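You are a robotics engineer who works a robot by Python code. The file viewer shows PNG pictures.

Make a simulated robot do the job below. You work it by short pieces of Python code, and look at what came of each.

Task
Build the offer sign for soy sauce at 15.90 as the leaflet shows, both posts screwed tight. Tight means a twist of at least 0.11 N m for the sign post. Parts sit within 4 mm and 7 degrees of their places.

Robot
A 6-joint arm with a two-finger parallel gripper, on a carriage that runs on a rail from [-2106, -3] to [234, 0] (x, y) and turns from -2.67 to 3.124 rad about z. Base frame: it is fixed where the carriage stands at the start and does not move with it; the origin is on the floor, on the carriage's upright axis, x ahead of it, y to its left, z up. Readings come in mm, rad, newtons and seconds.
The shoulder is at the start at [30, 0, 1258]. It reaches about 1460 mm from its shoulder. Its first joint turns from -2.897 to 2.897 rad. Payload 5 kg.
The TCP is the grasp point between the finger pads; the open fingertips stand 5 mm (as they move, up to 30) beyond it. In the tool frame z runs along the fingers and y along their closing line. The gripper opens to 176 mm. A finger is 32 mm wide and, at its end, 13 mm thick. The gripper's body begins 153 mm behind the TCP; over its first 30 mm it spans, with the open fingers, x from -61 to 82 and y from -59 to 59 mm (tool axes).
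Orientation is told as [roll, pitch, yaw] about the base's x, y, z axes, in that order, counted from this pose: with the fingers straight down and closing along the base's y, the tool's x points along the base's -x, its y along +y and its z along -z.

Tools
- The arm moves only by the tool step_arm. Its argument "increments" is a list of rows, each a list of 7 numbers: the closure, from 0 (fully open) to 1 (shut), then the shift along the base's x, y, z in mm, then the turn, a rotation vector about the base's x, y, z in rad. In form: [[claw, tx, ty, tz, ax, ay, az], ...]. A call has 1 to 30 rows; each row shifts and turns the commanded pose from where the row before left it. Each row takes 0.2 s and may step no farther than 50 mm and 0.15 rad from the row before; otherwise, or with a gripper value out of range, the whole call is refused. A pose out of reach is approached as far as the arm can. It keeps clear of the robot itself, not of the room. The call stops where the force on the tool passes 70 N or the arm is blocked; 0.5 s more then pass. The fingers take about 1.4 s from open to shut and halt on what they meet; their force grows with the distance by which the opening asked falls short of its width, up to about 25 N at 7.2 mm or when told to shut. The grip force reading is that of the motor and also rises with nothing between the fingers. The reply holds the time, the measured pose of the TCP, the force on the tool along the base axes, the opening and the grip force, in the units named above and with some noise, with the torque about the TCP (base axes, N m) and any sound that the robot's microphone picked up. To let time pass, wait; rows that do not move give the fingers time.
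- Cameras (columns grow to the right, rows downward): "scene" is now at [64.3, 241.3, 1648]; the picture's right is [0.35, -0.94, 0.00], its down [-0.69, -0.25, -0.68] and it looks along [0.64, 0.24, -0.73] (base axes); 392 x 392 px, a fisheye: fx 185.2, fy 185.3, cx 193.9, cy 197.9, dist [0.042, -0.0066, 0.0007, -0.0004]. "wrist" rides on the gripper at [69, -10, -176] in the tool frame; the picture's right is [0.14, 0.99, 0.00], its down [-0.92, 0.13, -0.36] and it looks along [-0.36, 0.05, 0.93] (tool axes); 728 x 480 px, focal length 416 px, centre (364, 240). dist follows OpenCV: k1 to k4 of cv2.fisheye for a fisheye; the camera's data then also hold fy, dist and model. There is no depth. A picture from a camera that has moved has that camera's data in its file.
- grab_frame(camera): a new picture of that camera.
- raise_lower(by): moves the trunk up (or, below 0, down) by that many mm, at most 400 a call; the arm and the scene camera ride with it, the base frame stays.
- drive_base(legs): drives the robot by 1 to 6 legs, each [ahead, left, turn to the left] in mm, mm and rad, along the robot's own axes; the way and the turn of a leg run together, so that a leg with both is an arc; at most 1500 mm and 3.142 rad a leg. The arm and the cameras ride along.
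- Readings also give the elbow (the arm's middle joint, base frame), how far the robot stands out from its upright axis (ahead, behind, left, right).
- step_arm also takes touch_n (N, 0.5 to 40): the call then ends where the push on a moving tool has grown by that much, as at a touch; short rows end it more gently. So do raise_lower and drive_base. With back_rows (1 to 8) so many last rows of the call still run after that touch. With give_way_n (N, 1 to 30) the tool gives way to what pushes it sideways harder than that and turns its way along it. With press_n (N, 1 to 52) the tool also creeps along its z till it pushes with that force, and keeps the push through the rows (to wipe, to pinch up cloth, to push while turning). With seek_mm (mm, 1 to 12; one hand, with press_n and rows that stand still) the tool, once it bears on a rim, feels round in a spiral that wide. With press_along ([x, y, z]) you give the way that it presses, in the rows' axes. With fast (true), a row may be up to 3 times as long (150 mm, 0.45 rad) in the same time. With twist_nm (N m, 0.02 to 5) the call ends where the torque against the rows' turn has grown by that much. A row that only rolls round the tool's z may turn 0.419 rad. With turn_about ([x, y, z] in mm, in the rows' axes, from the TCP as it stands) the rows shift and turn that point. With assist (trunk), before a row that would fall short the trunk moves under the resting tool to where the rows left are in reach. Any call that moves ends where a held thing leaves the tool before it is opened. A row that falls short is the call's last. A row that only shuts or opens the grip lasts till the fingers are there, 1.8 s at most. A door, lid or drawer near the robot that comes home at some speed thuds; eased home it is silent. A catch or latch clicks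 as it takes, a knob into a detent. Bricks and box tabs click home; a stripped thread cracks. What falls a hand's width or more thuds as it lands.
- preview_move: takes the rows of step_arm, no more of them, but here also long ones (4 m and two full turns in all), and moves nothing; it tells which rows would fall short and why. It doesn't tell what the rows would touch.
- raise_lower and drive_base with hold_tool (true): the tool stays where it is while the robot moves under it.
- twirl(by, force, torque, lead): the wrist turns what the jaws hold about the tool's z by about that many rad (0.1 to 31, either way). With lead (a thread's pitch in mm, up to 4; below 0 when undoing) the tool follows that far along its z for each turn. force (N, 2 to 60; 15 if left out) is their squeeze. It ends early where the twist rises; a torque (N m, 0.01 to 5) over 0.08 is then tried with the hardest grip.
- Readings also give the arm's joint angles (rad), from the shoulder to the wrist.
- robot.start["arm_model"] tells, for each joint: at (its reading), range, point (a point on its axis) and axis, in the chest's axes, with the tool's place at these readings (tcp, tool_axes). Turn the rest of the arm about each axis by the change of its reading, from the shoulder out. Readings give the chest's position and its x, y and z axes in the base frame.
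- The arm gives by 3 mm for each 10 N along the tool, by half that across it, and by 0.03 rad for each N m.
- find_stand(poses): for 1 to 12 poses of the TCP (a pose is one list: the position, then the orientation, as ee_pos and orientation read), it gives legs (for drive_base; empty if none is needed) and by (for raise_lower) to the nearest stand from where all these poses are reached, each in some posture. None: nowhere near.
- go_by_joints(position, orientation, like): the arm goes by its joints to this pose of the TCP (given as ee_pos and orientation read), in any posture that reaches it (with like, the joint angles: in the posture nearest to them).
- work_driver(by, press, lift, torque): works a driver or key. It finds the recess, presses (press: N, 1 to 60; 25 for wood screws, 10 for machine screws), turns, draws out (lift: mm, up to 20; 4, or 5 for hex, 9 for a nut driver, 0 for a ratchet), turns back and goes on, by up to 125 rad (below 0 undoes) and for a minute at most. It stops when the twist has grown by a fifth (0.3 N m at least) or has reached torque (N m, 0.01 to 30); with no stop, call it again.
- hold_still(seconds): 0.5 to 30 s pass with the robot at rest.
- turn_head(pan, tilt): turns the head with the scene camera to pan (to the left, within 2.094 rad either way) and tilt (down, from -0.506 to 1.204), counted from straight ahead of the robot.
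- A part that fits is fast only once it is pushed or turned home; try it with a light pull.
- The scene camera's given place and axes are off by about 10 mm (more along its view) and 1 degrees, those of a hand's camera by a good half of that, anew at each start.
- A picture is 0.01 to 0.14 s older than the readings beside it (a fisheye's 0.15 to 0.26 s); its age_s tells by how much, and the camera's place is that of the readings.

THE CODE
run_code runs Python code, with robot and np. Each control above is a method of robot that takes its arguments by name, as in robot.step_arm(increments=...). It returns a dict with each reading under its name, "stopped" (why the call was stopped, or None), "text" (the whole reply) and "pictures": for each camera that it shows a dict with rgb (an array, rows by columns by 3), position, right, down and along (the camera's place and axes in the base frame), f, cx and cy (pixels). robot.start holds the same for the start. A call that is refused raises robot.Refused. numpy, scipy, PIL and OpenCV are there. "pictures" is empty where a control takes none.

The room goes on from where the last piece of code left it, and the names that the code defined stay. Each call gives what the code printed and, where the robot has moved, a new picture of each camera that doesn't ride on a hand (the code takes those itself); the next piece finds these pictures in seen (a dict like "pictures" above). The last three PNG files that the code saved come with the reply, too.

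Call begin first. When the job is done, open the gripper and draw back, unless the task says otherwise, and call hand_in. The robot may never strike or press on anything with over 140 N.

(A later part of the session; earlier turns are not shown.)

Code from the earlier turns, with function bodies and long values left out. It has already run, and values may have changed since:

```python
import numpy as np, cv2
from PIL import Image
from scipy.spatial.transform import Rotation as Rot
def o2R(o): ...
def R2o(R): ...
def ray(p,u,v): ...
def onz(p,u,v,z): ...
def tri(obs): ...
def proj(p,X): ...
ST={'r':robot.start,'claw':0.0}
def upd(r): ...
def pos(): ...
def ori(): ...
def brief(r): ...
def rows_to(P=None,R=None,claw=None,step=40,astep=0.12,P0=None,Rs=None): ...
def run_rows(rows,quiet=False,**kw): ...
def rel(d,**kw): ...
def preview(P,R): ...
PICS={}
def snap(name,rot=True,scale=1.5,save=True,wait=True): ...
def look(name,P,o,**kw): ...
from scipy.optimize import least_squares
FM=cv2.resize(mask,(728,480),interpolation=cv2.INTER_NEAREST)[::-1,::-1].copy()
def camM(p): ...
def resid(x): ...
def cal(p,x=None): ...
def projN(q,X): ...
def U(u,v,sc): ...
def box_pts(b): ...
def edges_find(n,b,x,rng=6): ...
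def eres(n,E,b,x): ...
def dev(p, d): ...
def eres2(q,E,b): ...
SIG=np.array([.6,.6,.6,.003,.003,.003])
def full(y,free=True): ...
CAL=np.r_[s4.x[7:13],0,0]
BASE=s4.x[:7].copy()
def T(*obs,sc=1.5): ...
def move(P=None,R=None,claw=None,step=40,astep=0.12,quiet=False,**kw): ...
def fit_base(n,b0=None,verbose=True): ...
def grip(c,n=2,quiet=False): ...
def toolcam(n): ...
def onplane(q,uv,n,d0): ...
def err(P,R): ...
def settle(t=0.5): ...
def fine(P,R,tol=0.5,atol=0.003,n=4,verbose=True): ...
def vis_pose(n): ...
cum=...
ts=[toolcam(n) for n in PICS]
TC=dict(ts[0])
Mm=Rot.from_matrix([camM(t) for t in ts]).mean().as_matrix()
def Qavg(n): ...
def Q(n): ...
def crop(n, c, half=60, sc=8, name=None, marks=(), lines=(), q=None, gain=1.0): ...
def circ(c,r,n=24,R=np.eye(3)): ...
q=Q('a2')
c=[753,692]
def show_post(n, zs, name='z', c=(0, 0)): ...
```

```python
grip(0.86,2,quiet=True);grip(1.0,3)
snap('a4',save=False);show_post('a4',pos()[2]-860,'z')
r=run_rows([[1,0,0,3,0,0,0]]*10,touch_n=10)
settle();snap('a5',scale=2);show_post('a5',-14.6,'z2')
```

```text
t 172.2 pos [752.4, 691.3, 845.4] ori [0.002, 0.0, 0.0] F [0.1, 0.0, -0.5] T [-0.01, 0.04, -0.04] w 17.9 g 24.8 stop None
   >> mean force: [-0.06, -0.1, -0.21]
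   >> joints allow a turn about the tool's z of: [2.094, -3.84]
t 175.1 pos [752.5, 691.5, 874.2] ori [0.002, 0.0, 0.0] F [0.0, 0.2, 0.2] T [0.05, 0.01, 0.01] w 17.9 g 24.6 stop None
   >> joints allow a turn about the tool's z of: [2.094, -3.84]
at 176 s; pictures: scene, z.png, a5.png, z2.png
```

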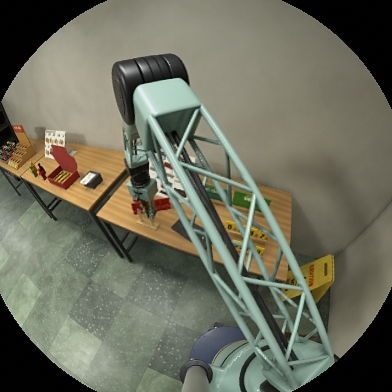

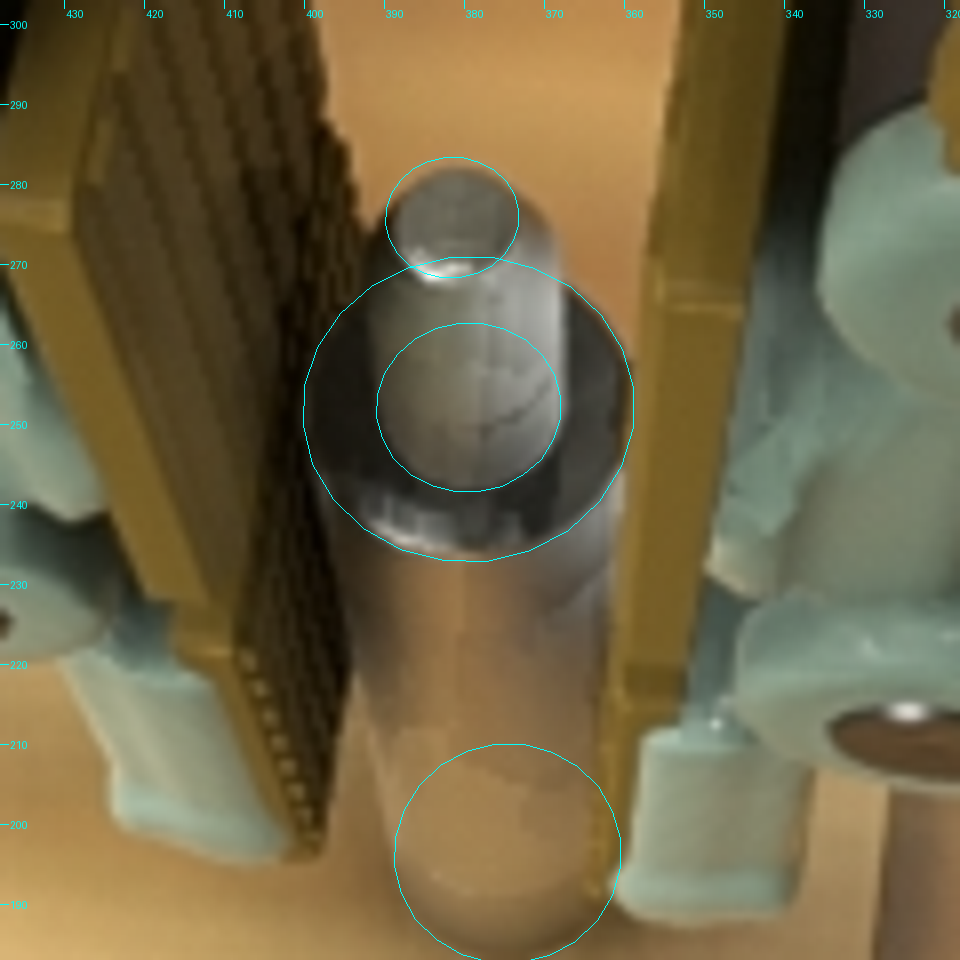

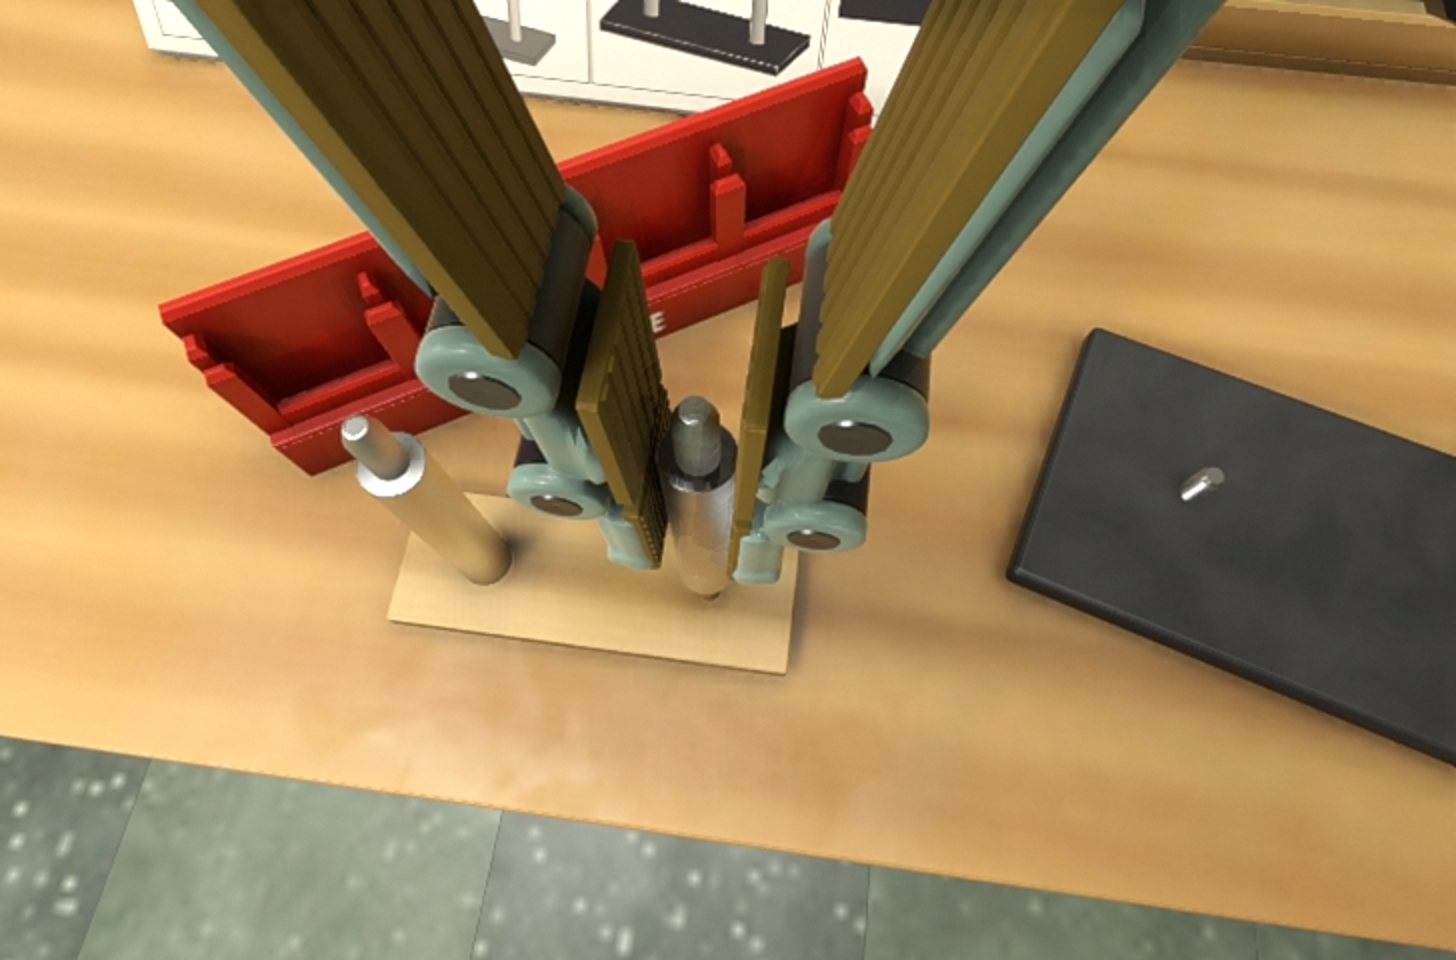

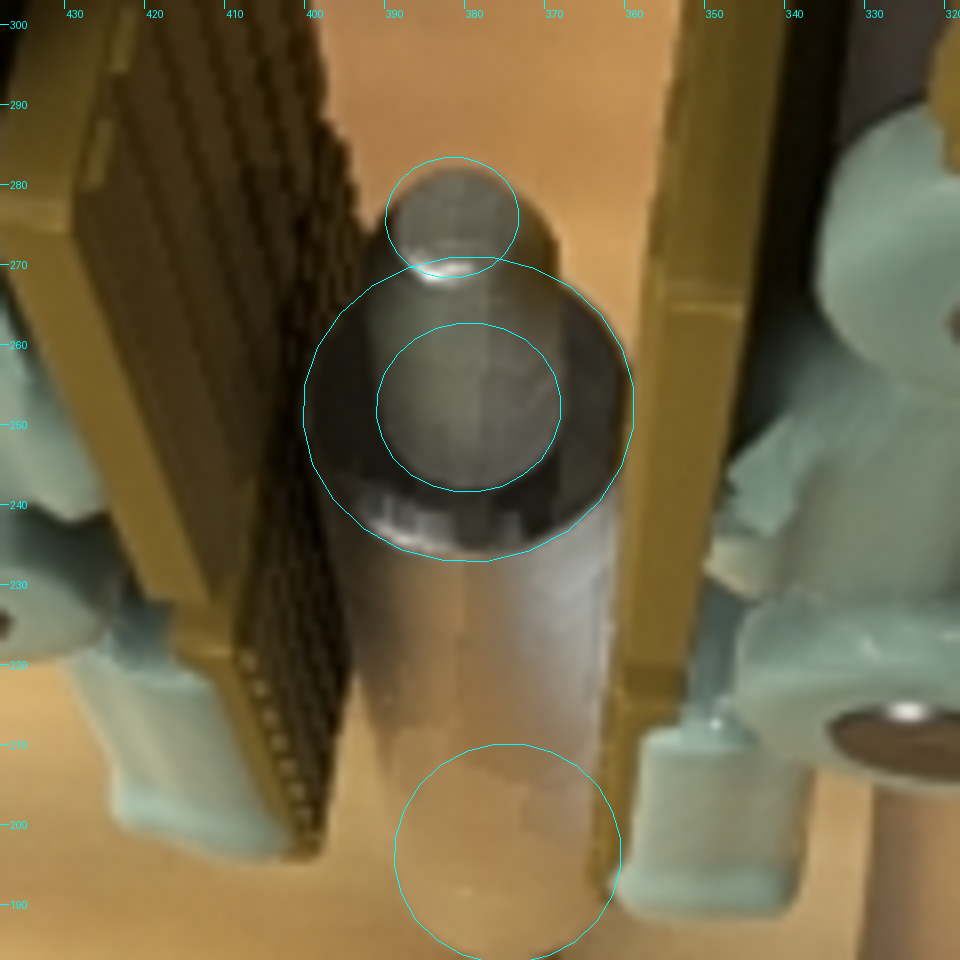

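```python
FM_OPEN=FM.copy()
mask=np.full((960,1456),255,np.uint8)
cv2.fillPoly(mask,[np.array([(140,0),(500,0),(610,200),(650,230),(670,370),(730,370),(750,240),(800,210),(900,0),(1250,0),(950,370),(945,460),(885,480),(880,560),(790,605),(690,620),(595,580),(490,510),(495,430),(400,380),(410,300)])],0)
FM_CL=cv2.resize(mask,(728,480),interpolation=cv2.INTER_NEAREST)[::-1,::-1].copy()
FM=FM_CL
def studs(b):
    ey=np.array([-np.sin(b[2]),np.cos(b[2]),0]);c=np.array([b[0],b[1],792.]);return c+70*ey,c-70*ey
print(studs(BASE))
F0=np.array(robot.hold_still(seconds=2)['mean force']);print('free force',F0)
move(pos()+[0,0,35],[0,0,0],step=20,quiet=True)
SR=studs(BASE)[1]+[0.6,0.4,0]
move([SR[0],SR[1],910],[0,0,0],step=30,quiet=True);settle()
move([SR[0],SR[1],876],[0,0,0],step=10,quiet=True);settle()
snap('b1',scale=2);print(pos(),ST['r']['orientation'])
def rel_stud(n,which,zb=75.4):
    p=PICS[n];b=fit_base(n);q=cal(p)
    # hand pose that belongs to this camera pose
    Rt=camM(q)@camM(TC).T;t=q['position']-Rt@TC['position']
    bot=t+Rt@[0,0,zb];s=studs(b)[which];s[2]=b[5]+18
    print('post foot',bot,'stud',s,'offset to go',s-bot)
    return s-bot
rel_stud('b1',1);show_post('b1',-14.6,'z')
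```

```text
(array([810.2 , 524.83, 792.  ]), array([770.7 , 390.51, 792.  ]))
free force [ 0.16 -0.05 -0.61]
t 180.1 pos [755.5, 642.9, 910.8] ori [0.008, -0.005, -0.001] F [0.2, -1.7, 1.0] T [0.24, 0.08, -0.01] w 0.1 g 19.5 stop stopped in row 4: the held thing left the tool; the commanded pose is now the measured one
   >> joints allow a turn about the tool's z of: [2.094, -3.84]
   >> stopped in row 4: the held thing left the tool; the commanded pose is now the measured one
t 180.1 pos [755.5, 642.9, 910.8] ori [0.008, -0.005, -0.001] F [0.2, -1.7, 1.0] T [0.24, 0.08, -0.01] w 0.1 g 19.5 stop stopped in row 4: the held thing left the tool; the commanded pose is now the measured one
   >> joints allow a turn about the tool's z of: [2.094, -3.84]
   >> stopped in row 4: the held thing left the tool; the commanded pose is now the measured one
Traceback (most recent call last):
  File "code28", line 13, in <module>
    move([SR[0],SR[1],910],[0,0,0],step=30,quiet=True);settle()
    ~~~~^^^^^^^^^^^^^^^^^^^^^^^^^^^^^^^^^^^^^^^^^^^^^^
  File "code16", line 6, in move
    brief(r); raise RuntimeError('fell short')
              ^^^^^^^^^^^^^^^^^^^^^^^^^^^^^^^^
RuntimeError: fell short
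at 180 s; pictures: scene
```

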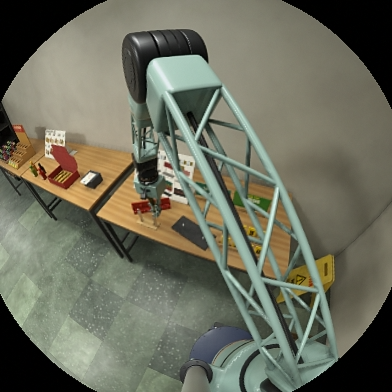

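```python
print(ST['claw'])
r=settle();brief(r)
snap('e1',scale=2)
Image.fromarray(robot.grab_frame(camera='scene')['pictures']['scene']['rgb']).crop((90,150,290,290)).resize((1400,980),Image.BICUBIC).save('s.png')
```

```text
1.0
t 180.8 pos [754.3, 643.8, 909.7] ori [0.01, -0.005, -0.001] F [-0.7, 0.0, -0.2] T [0.01, 0.01, -0.03] w 0.1 g 19.3 stop None
   >> mean force: [-0.29, -0.07, 0.12]
at 181 s; pictures: scene, e1.png, s.png
```

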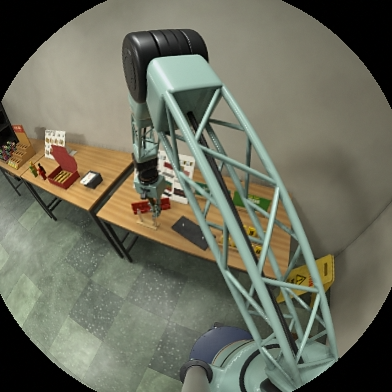

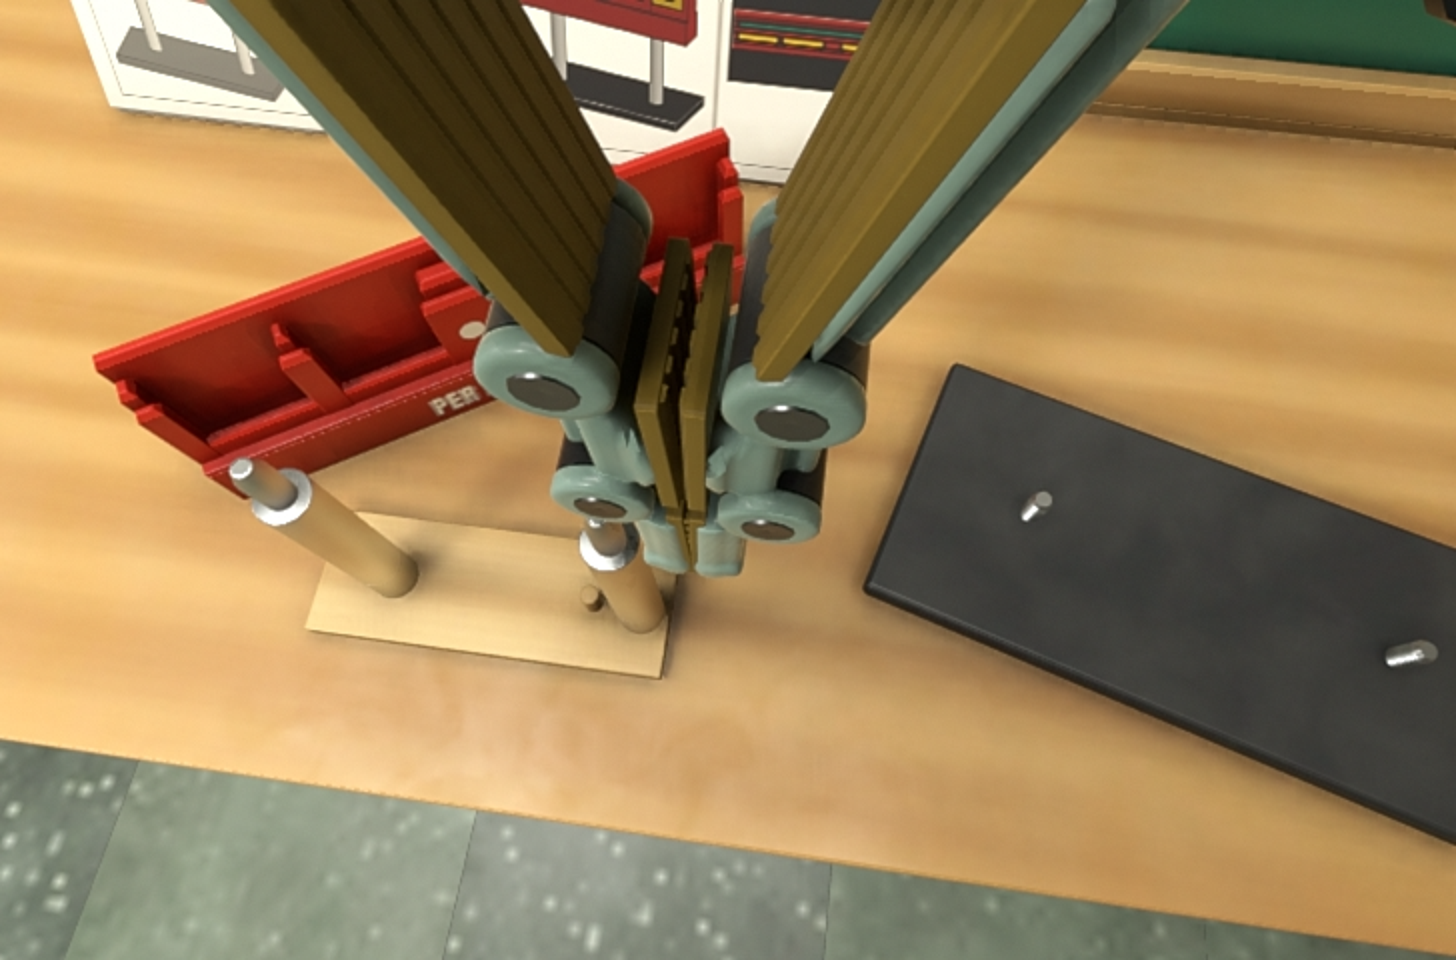

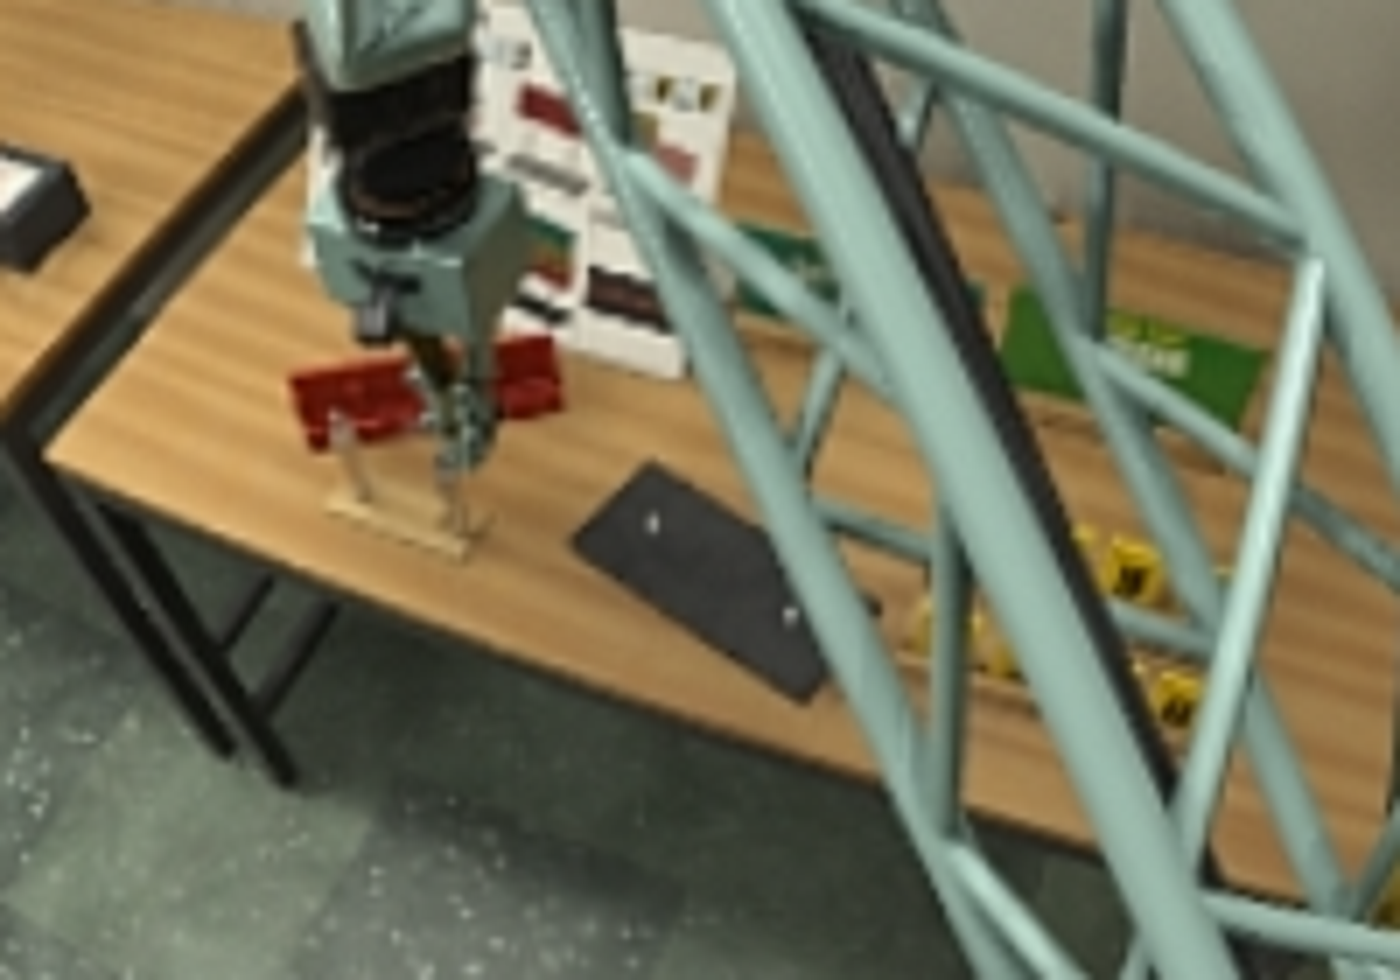

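```python
print(onz(Q('e1'),*U(609,547,2),860))
move(pos()+[0,0,25],[0,0,0],step=10,quiet=True)
grip(0.7,2,quiet=True)
move([750,668,925],[0,0,0],step=15,quiet=True);settle()
snap('e2',scale=2);print(pos(),ST['r']['orientation'])
c=onz(Q('e1'),*U(609,547,2),860)[:2];q=Q('e2')
crop('e2',projN(q,[*c,850])[0],50,10,'z',lines=[projN(q,circ([*c,860],9)),projN(q,circ([*c,883],3)),projN(q,circ([*c,770],9))])
```

```text
[750.67 671.63 860.  ]
[749.3 669.7 925.8] [-0.002, 0.001, -0.001]
at 186 s; pictures: scene, e2.png, z.png
```

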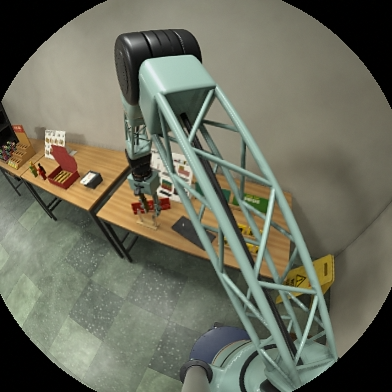

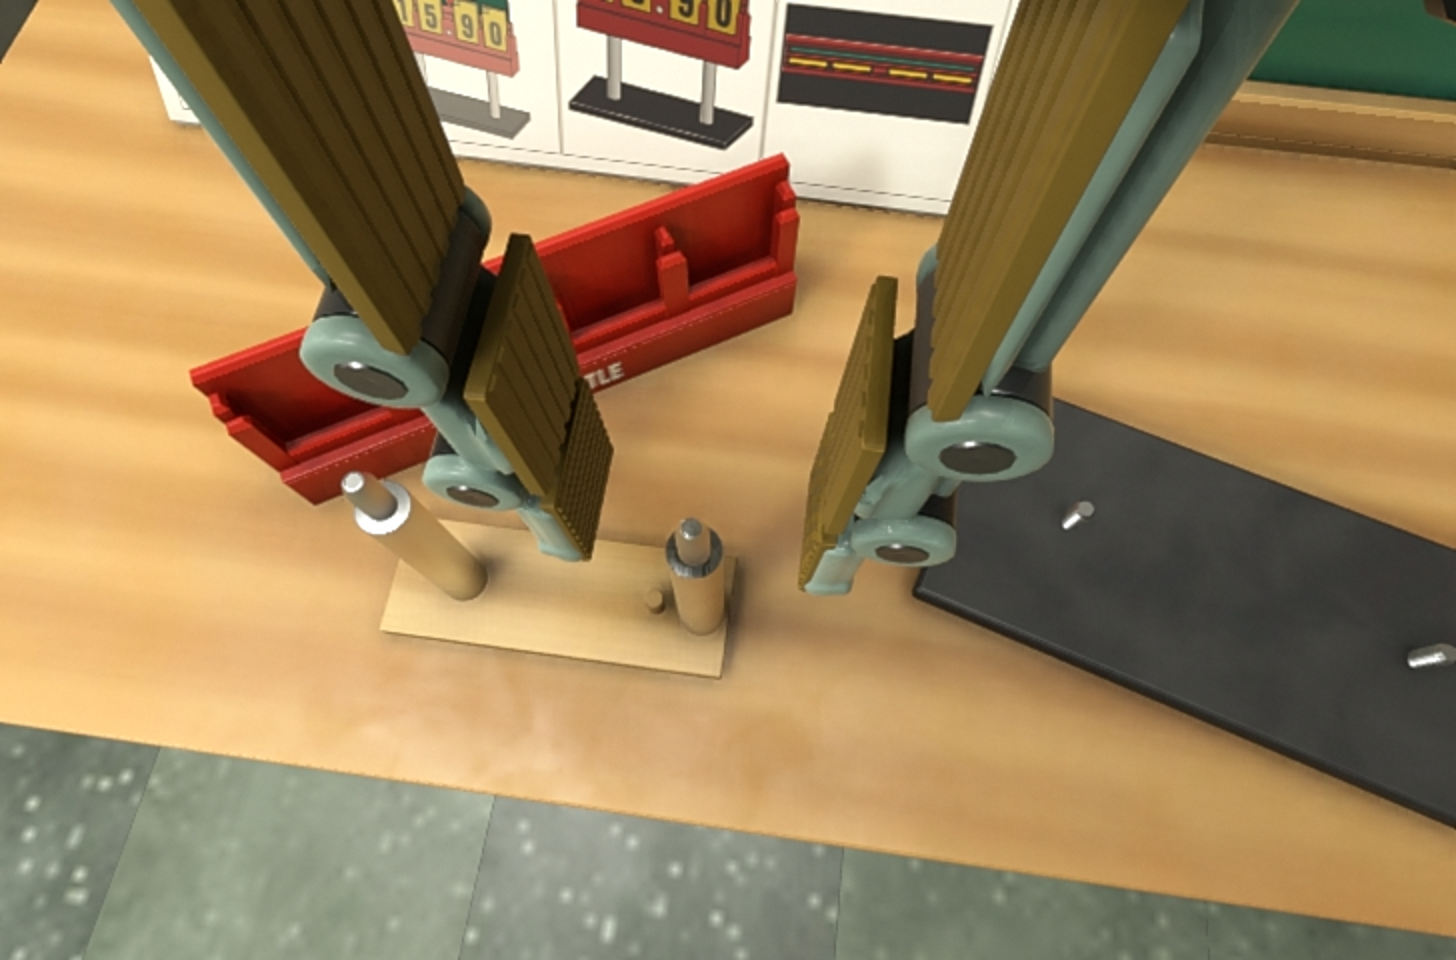

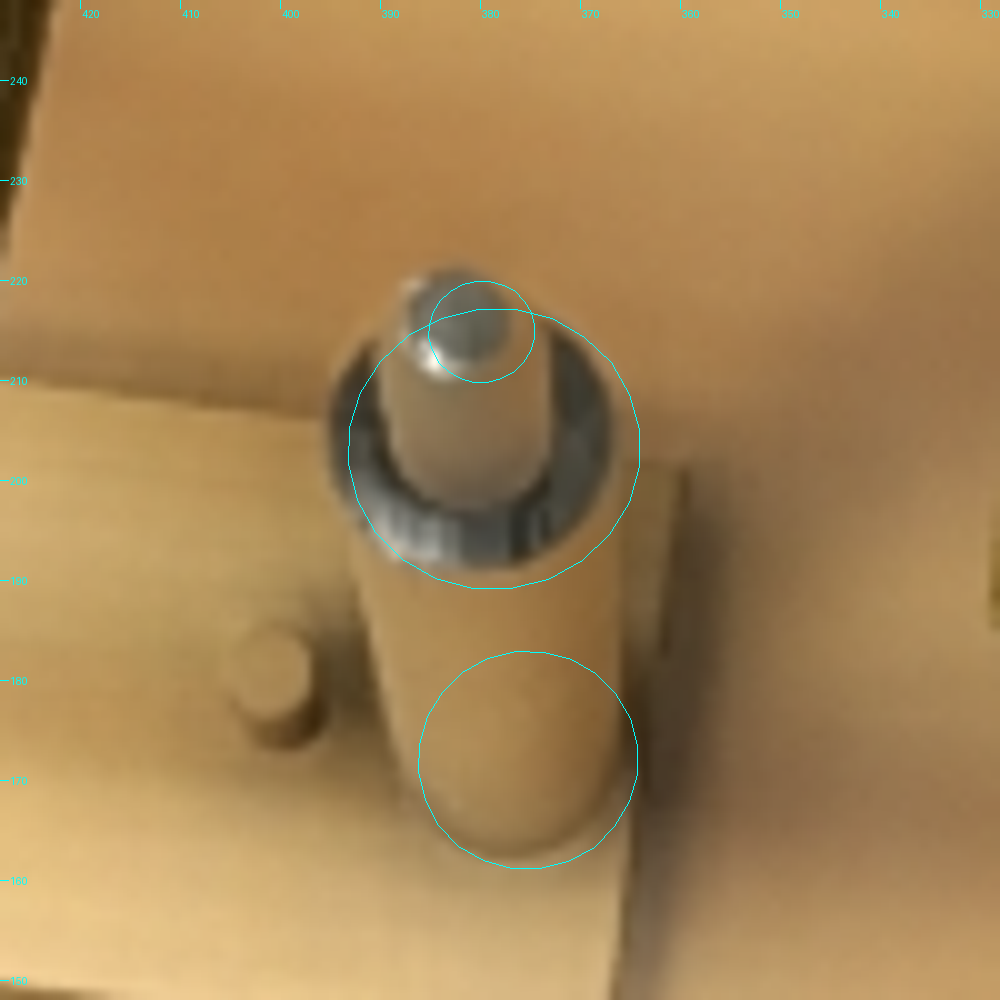

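```python
move([751.2,672.6,880],[0,0,0],step=15,quiet=True);settle()
move([751.2,672.6,838],[0,0,0],step=10,quiet=True);settle()
p=snap('a6',save=False);print(pos(),ST['r']['orientation'])
show_post('a6',pos()[2]-860)
```

```text
[754.  673.5 837.5] [-0.002, 0.001, -0.001]
at 190 s; pictures: scene, z.png
```

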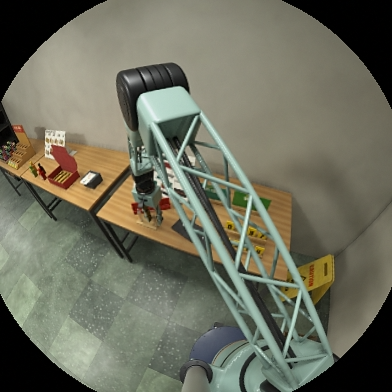

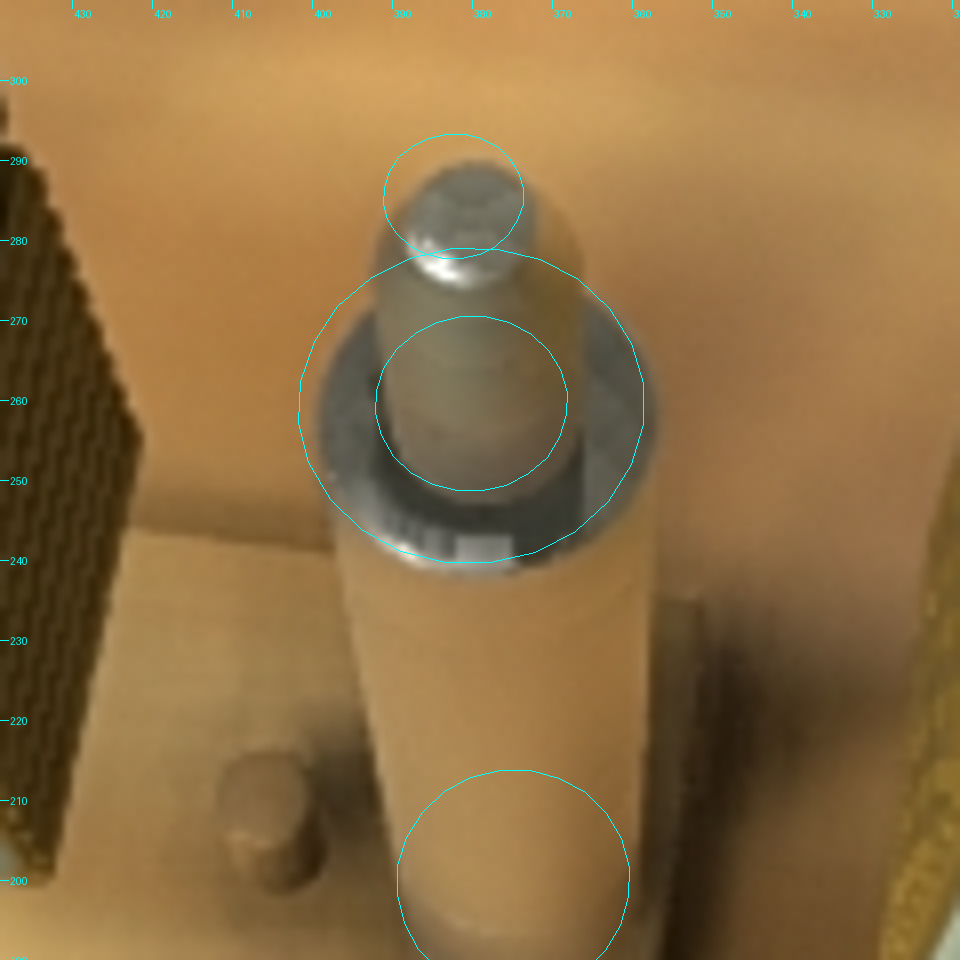

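```python
run_rows([[0.7,-0.8,-0.8,0,0,0,0]],quiet=True);settle()
grip(0.86,2,quiet=True);r=grip(1.0,4)
ZB=pos()[2]-770;ZS=pos()[2]-860;print(ZB)
snap('a7',save=False);show_post('a7',ZS,'z')
def carry(P,R=None,step=10,**kw):
    r=move(P,R,step=step,astep=0.06,quiet=True,**kw)
    if r['stopped']: raise RuntimeError(r['stopped'])
    return r
carry(pos()+[0,0,33],step=5);settle()
SL=studs(BASE)[0]+[0.6,0.4,0]
carry([SL[0],SL[1],792+ZB+10],[0,0,0],step=8);brief(settle())
snap('b1',scale=2)
def rel_stud(n,which,zb):
    p=PICS[n];b=fit_base(n);q=cal(p)
    Rt=camM(q)@camM(TC).T;t=q['position']-Rt@TC['position']
    bot=t+Rt@[0,0,zb];s=studs(b)[which];s[2]=b[5]+18
    print('post foot',bot,'stud',s,'offset to go',s-bot)
    return s-bot
rel_stud('b1',0,ZB);show_post('b1',ZS,'z2')
```

```text
t 193.3 pos [750.6, 673.1, 837.3] ori [-0.001, 0.001, 0.005] F [0.5, -0.2, -0.2] T [0.0, -0.01, 0.02] w 17.4 g 24.8 stop None
   >> mean force: [-0.11, 0.32, -0.37]
   >> joints allow a turn about the tool's z of: [2.094, -3.84]
67.29999999999995
t 200.9 pos [809.2, 526.4, 869.2] ori [0.0, 0.001, -0.001] F [-0.6, 0.0, -0.1] T [0.01, -0.03, -0.03] w 17.4 g 24.2 stop None
   >> mean force: [-0.19, -0.52, -0.92]
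b1 n 145 d [ 0.61 -0.07  1.23] dyaw 0.0010 res 0.05
post foot [810.07 526.25 803.92] stud [810.75 524.77 793.15] offset to go [  0.67  -1.48 -10.76]
at 201 s; pictures: scene, z.png, b1.png, z2.png
```

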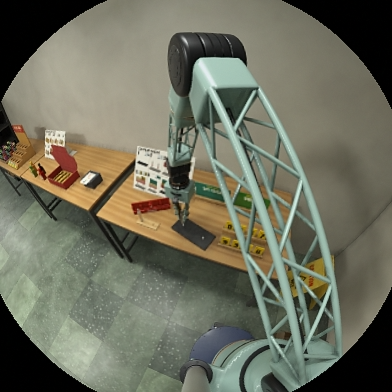

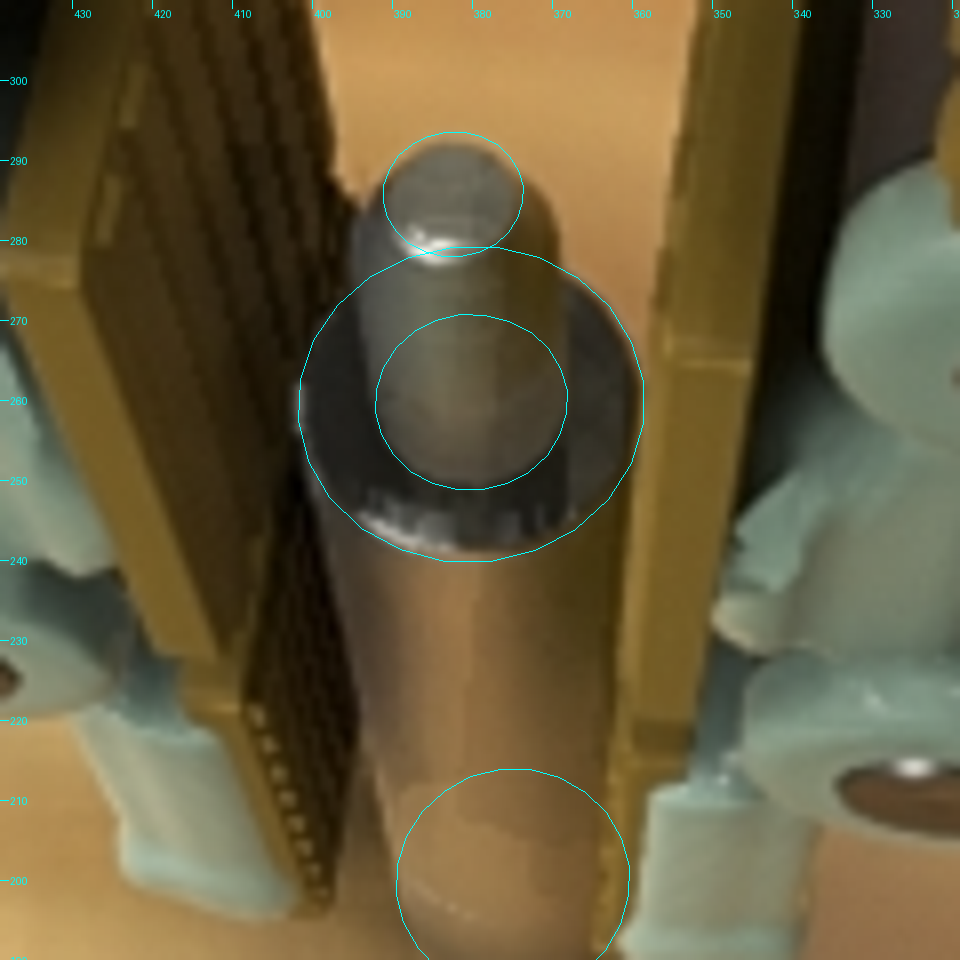

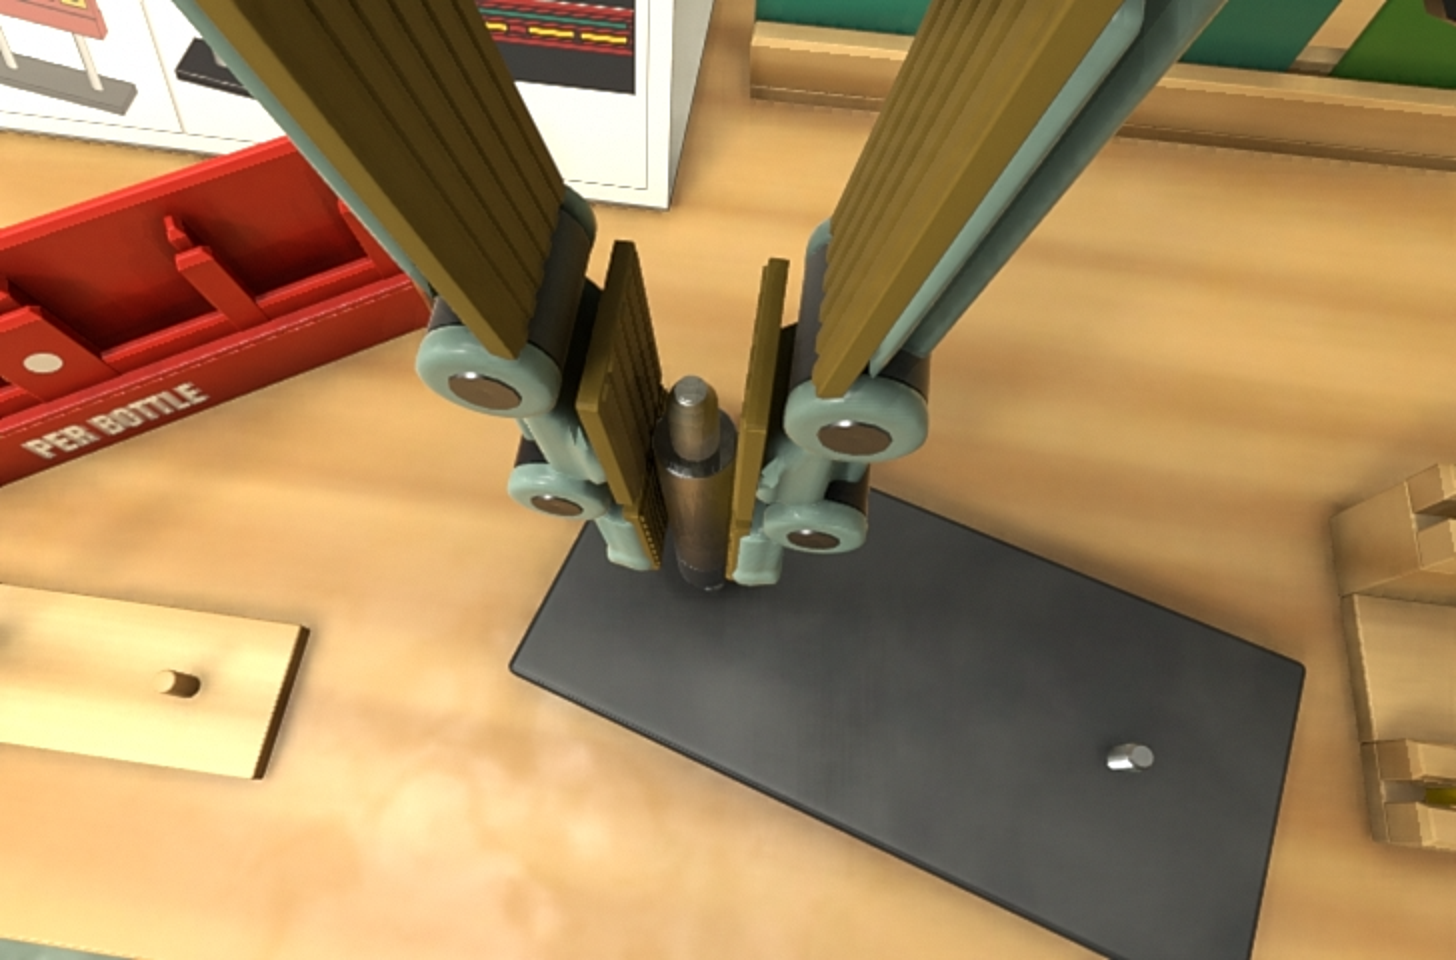

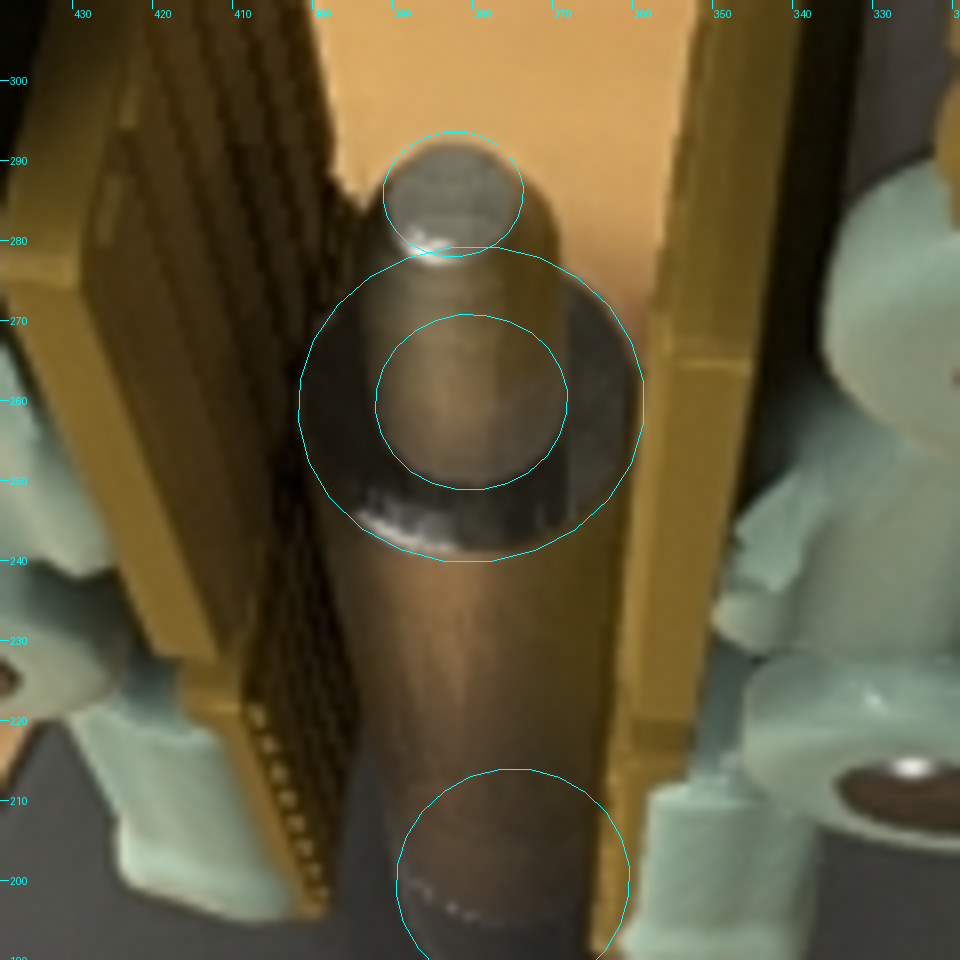

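```python
def inc(d,a=(0,0,0),n=1,claw=None,quiet=True,**kw):
    c=ST['claw'] if claw is None else claw
    return run_rows([[float(c)]+[float(v)/n for v in d]+[float(v)/n for v in a]]*n,quiet=quiet,**kw)
inc([0.7,-1.5,-7],n=2);settle()
for i in range(3):
    snap('b2',save=False);d=rel_stud('b2',0,ZB)
    if np.linalg.norm(d[:2])<0.7: break
    inc([d[0]*.8,d[1]*.8,0]);settle()
print(pos())
r=inc([0,0,-20],n=20,touch_n=4,quiet=False)
brief(settle(1));snap('b3',scale=2);rel_stud('b3',0,ZB)
```

```text
b2 n 148 d [-0.54  0.3   0.53] dyaw 0.0013 res 0.05
post foot [809.54 525.45 796.18] stud [809.57 525.15 792.45] offset to go [ 0.03 -0.3  -3.73]
[810.3 525.8 863.2]
t 206.8 pos [809.8, 524.9, 849.1] ori [0.0, 0.001, -0.001] F [-0.8, 1.8, 0.1] T [0.04, 0.02, -0.03] w 17.4 g 24.5 stop stopped in row 16: the force on the tool changed by as much as was asked; the commanded pose now lies on the row's line, as far along as the tool got
   >> joints allow a turn about the tool's z of: [2.269, -3.665]
   >> stopped in row 16: the force on the tool changed by as much as was asked; the commanded pose now lies on the row's line, as far along as the tool got
t 207.8 pos [809.7, 524.9, 849.1] ori [0.0, 0.001, -0.001] F [0.0, 0.4, -0.1] T [0.0, -0.01, -0.01] w 17.4 g 24.5 stop None
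   >> mean force: [0.2, 0.38, -0.11]
b3 n 152 d [0.24 0.74 0.94] dyaw -0.0011 res 0.04
post foot [810.56 525.62 781.93] stud [810.52 525.54 792.86] offset to go [-0.04 -0.08 10.92]
at 208 s; pictures: scene, b3.png
```

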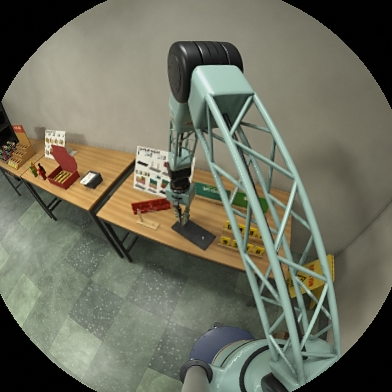

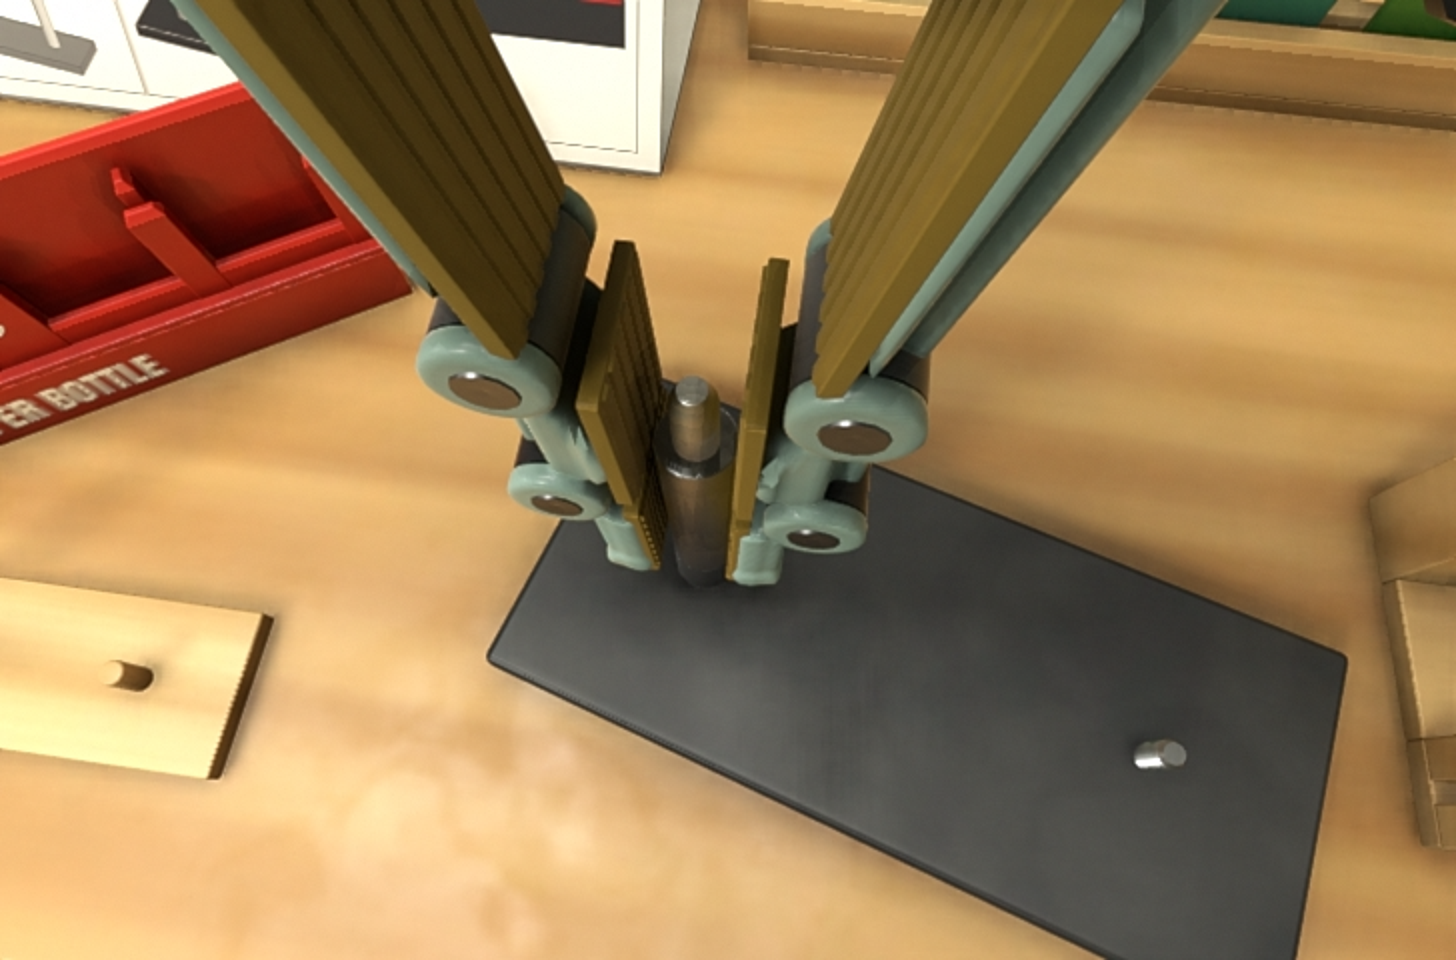

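```python
def turn(a,per=0.2,**kw):
    # a>0: clockwise seen from above
    n=int(np.ceil(abs(a)/per));ax=np.array([0,0,-1.])
    return inc([0,0,0],ax*a,n=n,quiet=False,**kw)
r=run_rows([[1,0,0,0,0,0,0]]*4,press_n=4)
r=turn(1.0,press_n=4,twist_nm=0.15)
r=turn(1.0,press_n=4,twist_nm=0.15)
brief(settle(1));snap('b4',scale=1.5);rel_stud('b4',0,ZB)
```

```text
t 209.3 pos [809.7, 525.0, 849.1] ori [0.0, 0.001, -0.001] F [-1.3, 0.4, 2.7] T [-0.05, 0.01, 0.01] w 17.4 g 24.5 stop None
   >> mean force: [0.17, 0.17, 2.82]
   >> joints allow a turn about the tool's z of: [2.269, -3.665]
t 210.8 pos [809.8, 525.2, 848.9] ori [0.001, -0.002, -1.007] F [0.2, 0.1, 3.1] T [0.01, -0.01, 0.04] w 17.4 g 24.5 stop None
   >> joints allow a turn about the tool's z of: [1.222, -4.712]
t 212.2 pos [810.0, 525.2, 848.7] ori [0.001, 0.001, -2.006] F [0.2, 0.4, 1.8] T [0.0, 0.0, 0.05] w 17.4 g 24.5 stop None
   >> joints allow a turn about the tool's z of: [0.175, -5.76]
t 213.2 pos [810.1, 525.2, 848.7] ori [0.001, 0.001, -2.006] F [0.4, 0.2, 3.7] T [0.01, -0.01, 0.02] w 17.4 g 24.4 stop None
   >> mean force: [0.41, 0.35, 3.09]
b4 n 91 d [ 1.53 -0.56 -0.04] dyaw -0.0019 res 0.12
post foot [812.04 524.32 780.31] stud [811.85 524.23 791.88] offset to go [-0.18 -0.08 11.56]
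at 214 s; pictures: scene, b4.png
```

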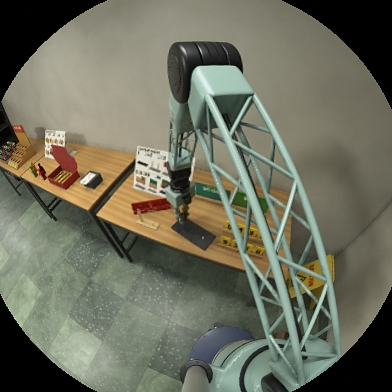

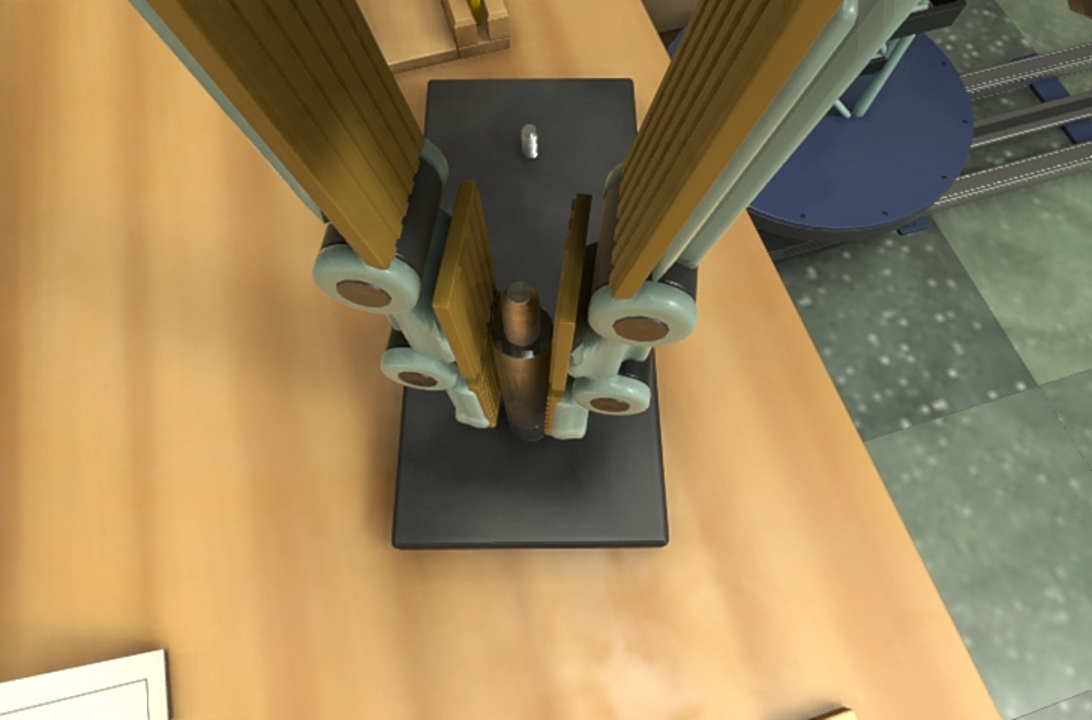

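```python
r=upd(robot.twirl(by=12.6,force=15,lead=1.25));brief(r)
ST['claw']=1-r['gripper_width']/176
snap('b5',scale=1.5);rel_stud('b5',0,ZB);show_post('b5',ZS,'z')
```

```text
t 264.8 pos [810.2, 526.6, 844.2] ori [-0.011, -0.009, 1.091] F [0.2, -0.6, -0.1] T [0.0, 0.01, 0.0] w 27.5 g 0.0 stop None
   >> mean force: [-0.13, 0.31, 0.0]
   >> fingers rolled: 12.601
   >> strokes: 6
b5 n 76 d [ 0.31 -7.97  0.92] dyaw -0.0028 res 0.07
post foot [813.56 524.16 777.82] stud [810.69 516.8  792.84] offset to go [-2.87 -7.36 15.01]
at 265 s; pictures: scene, b5.png, z.png
```

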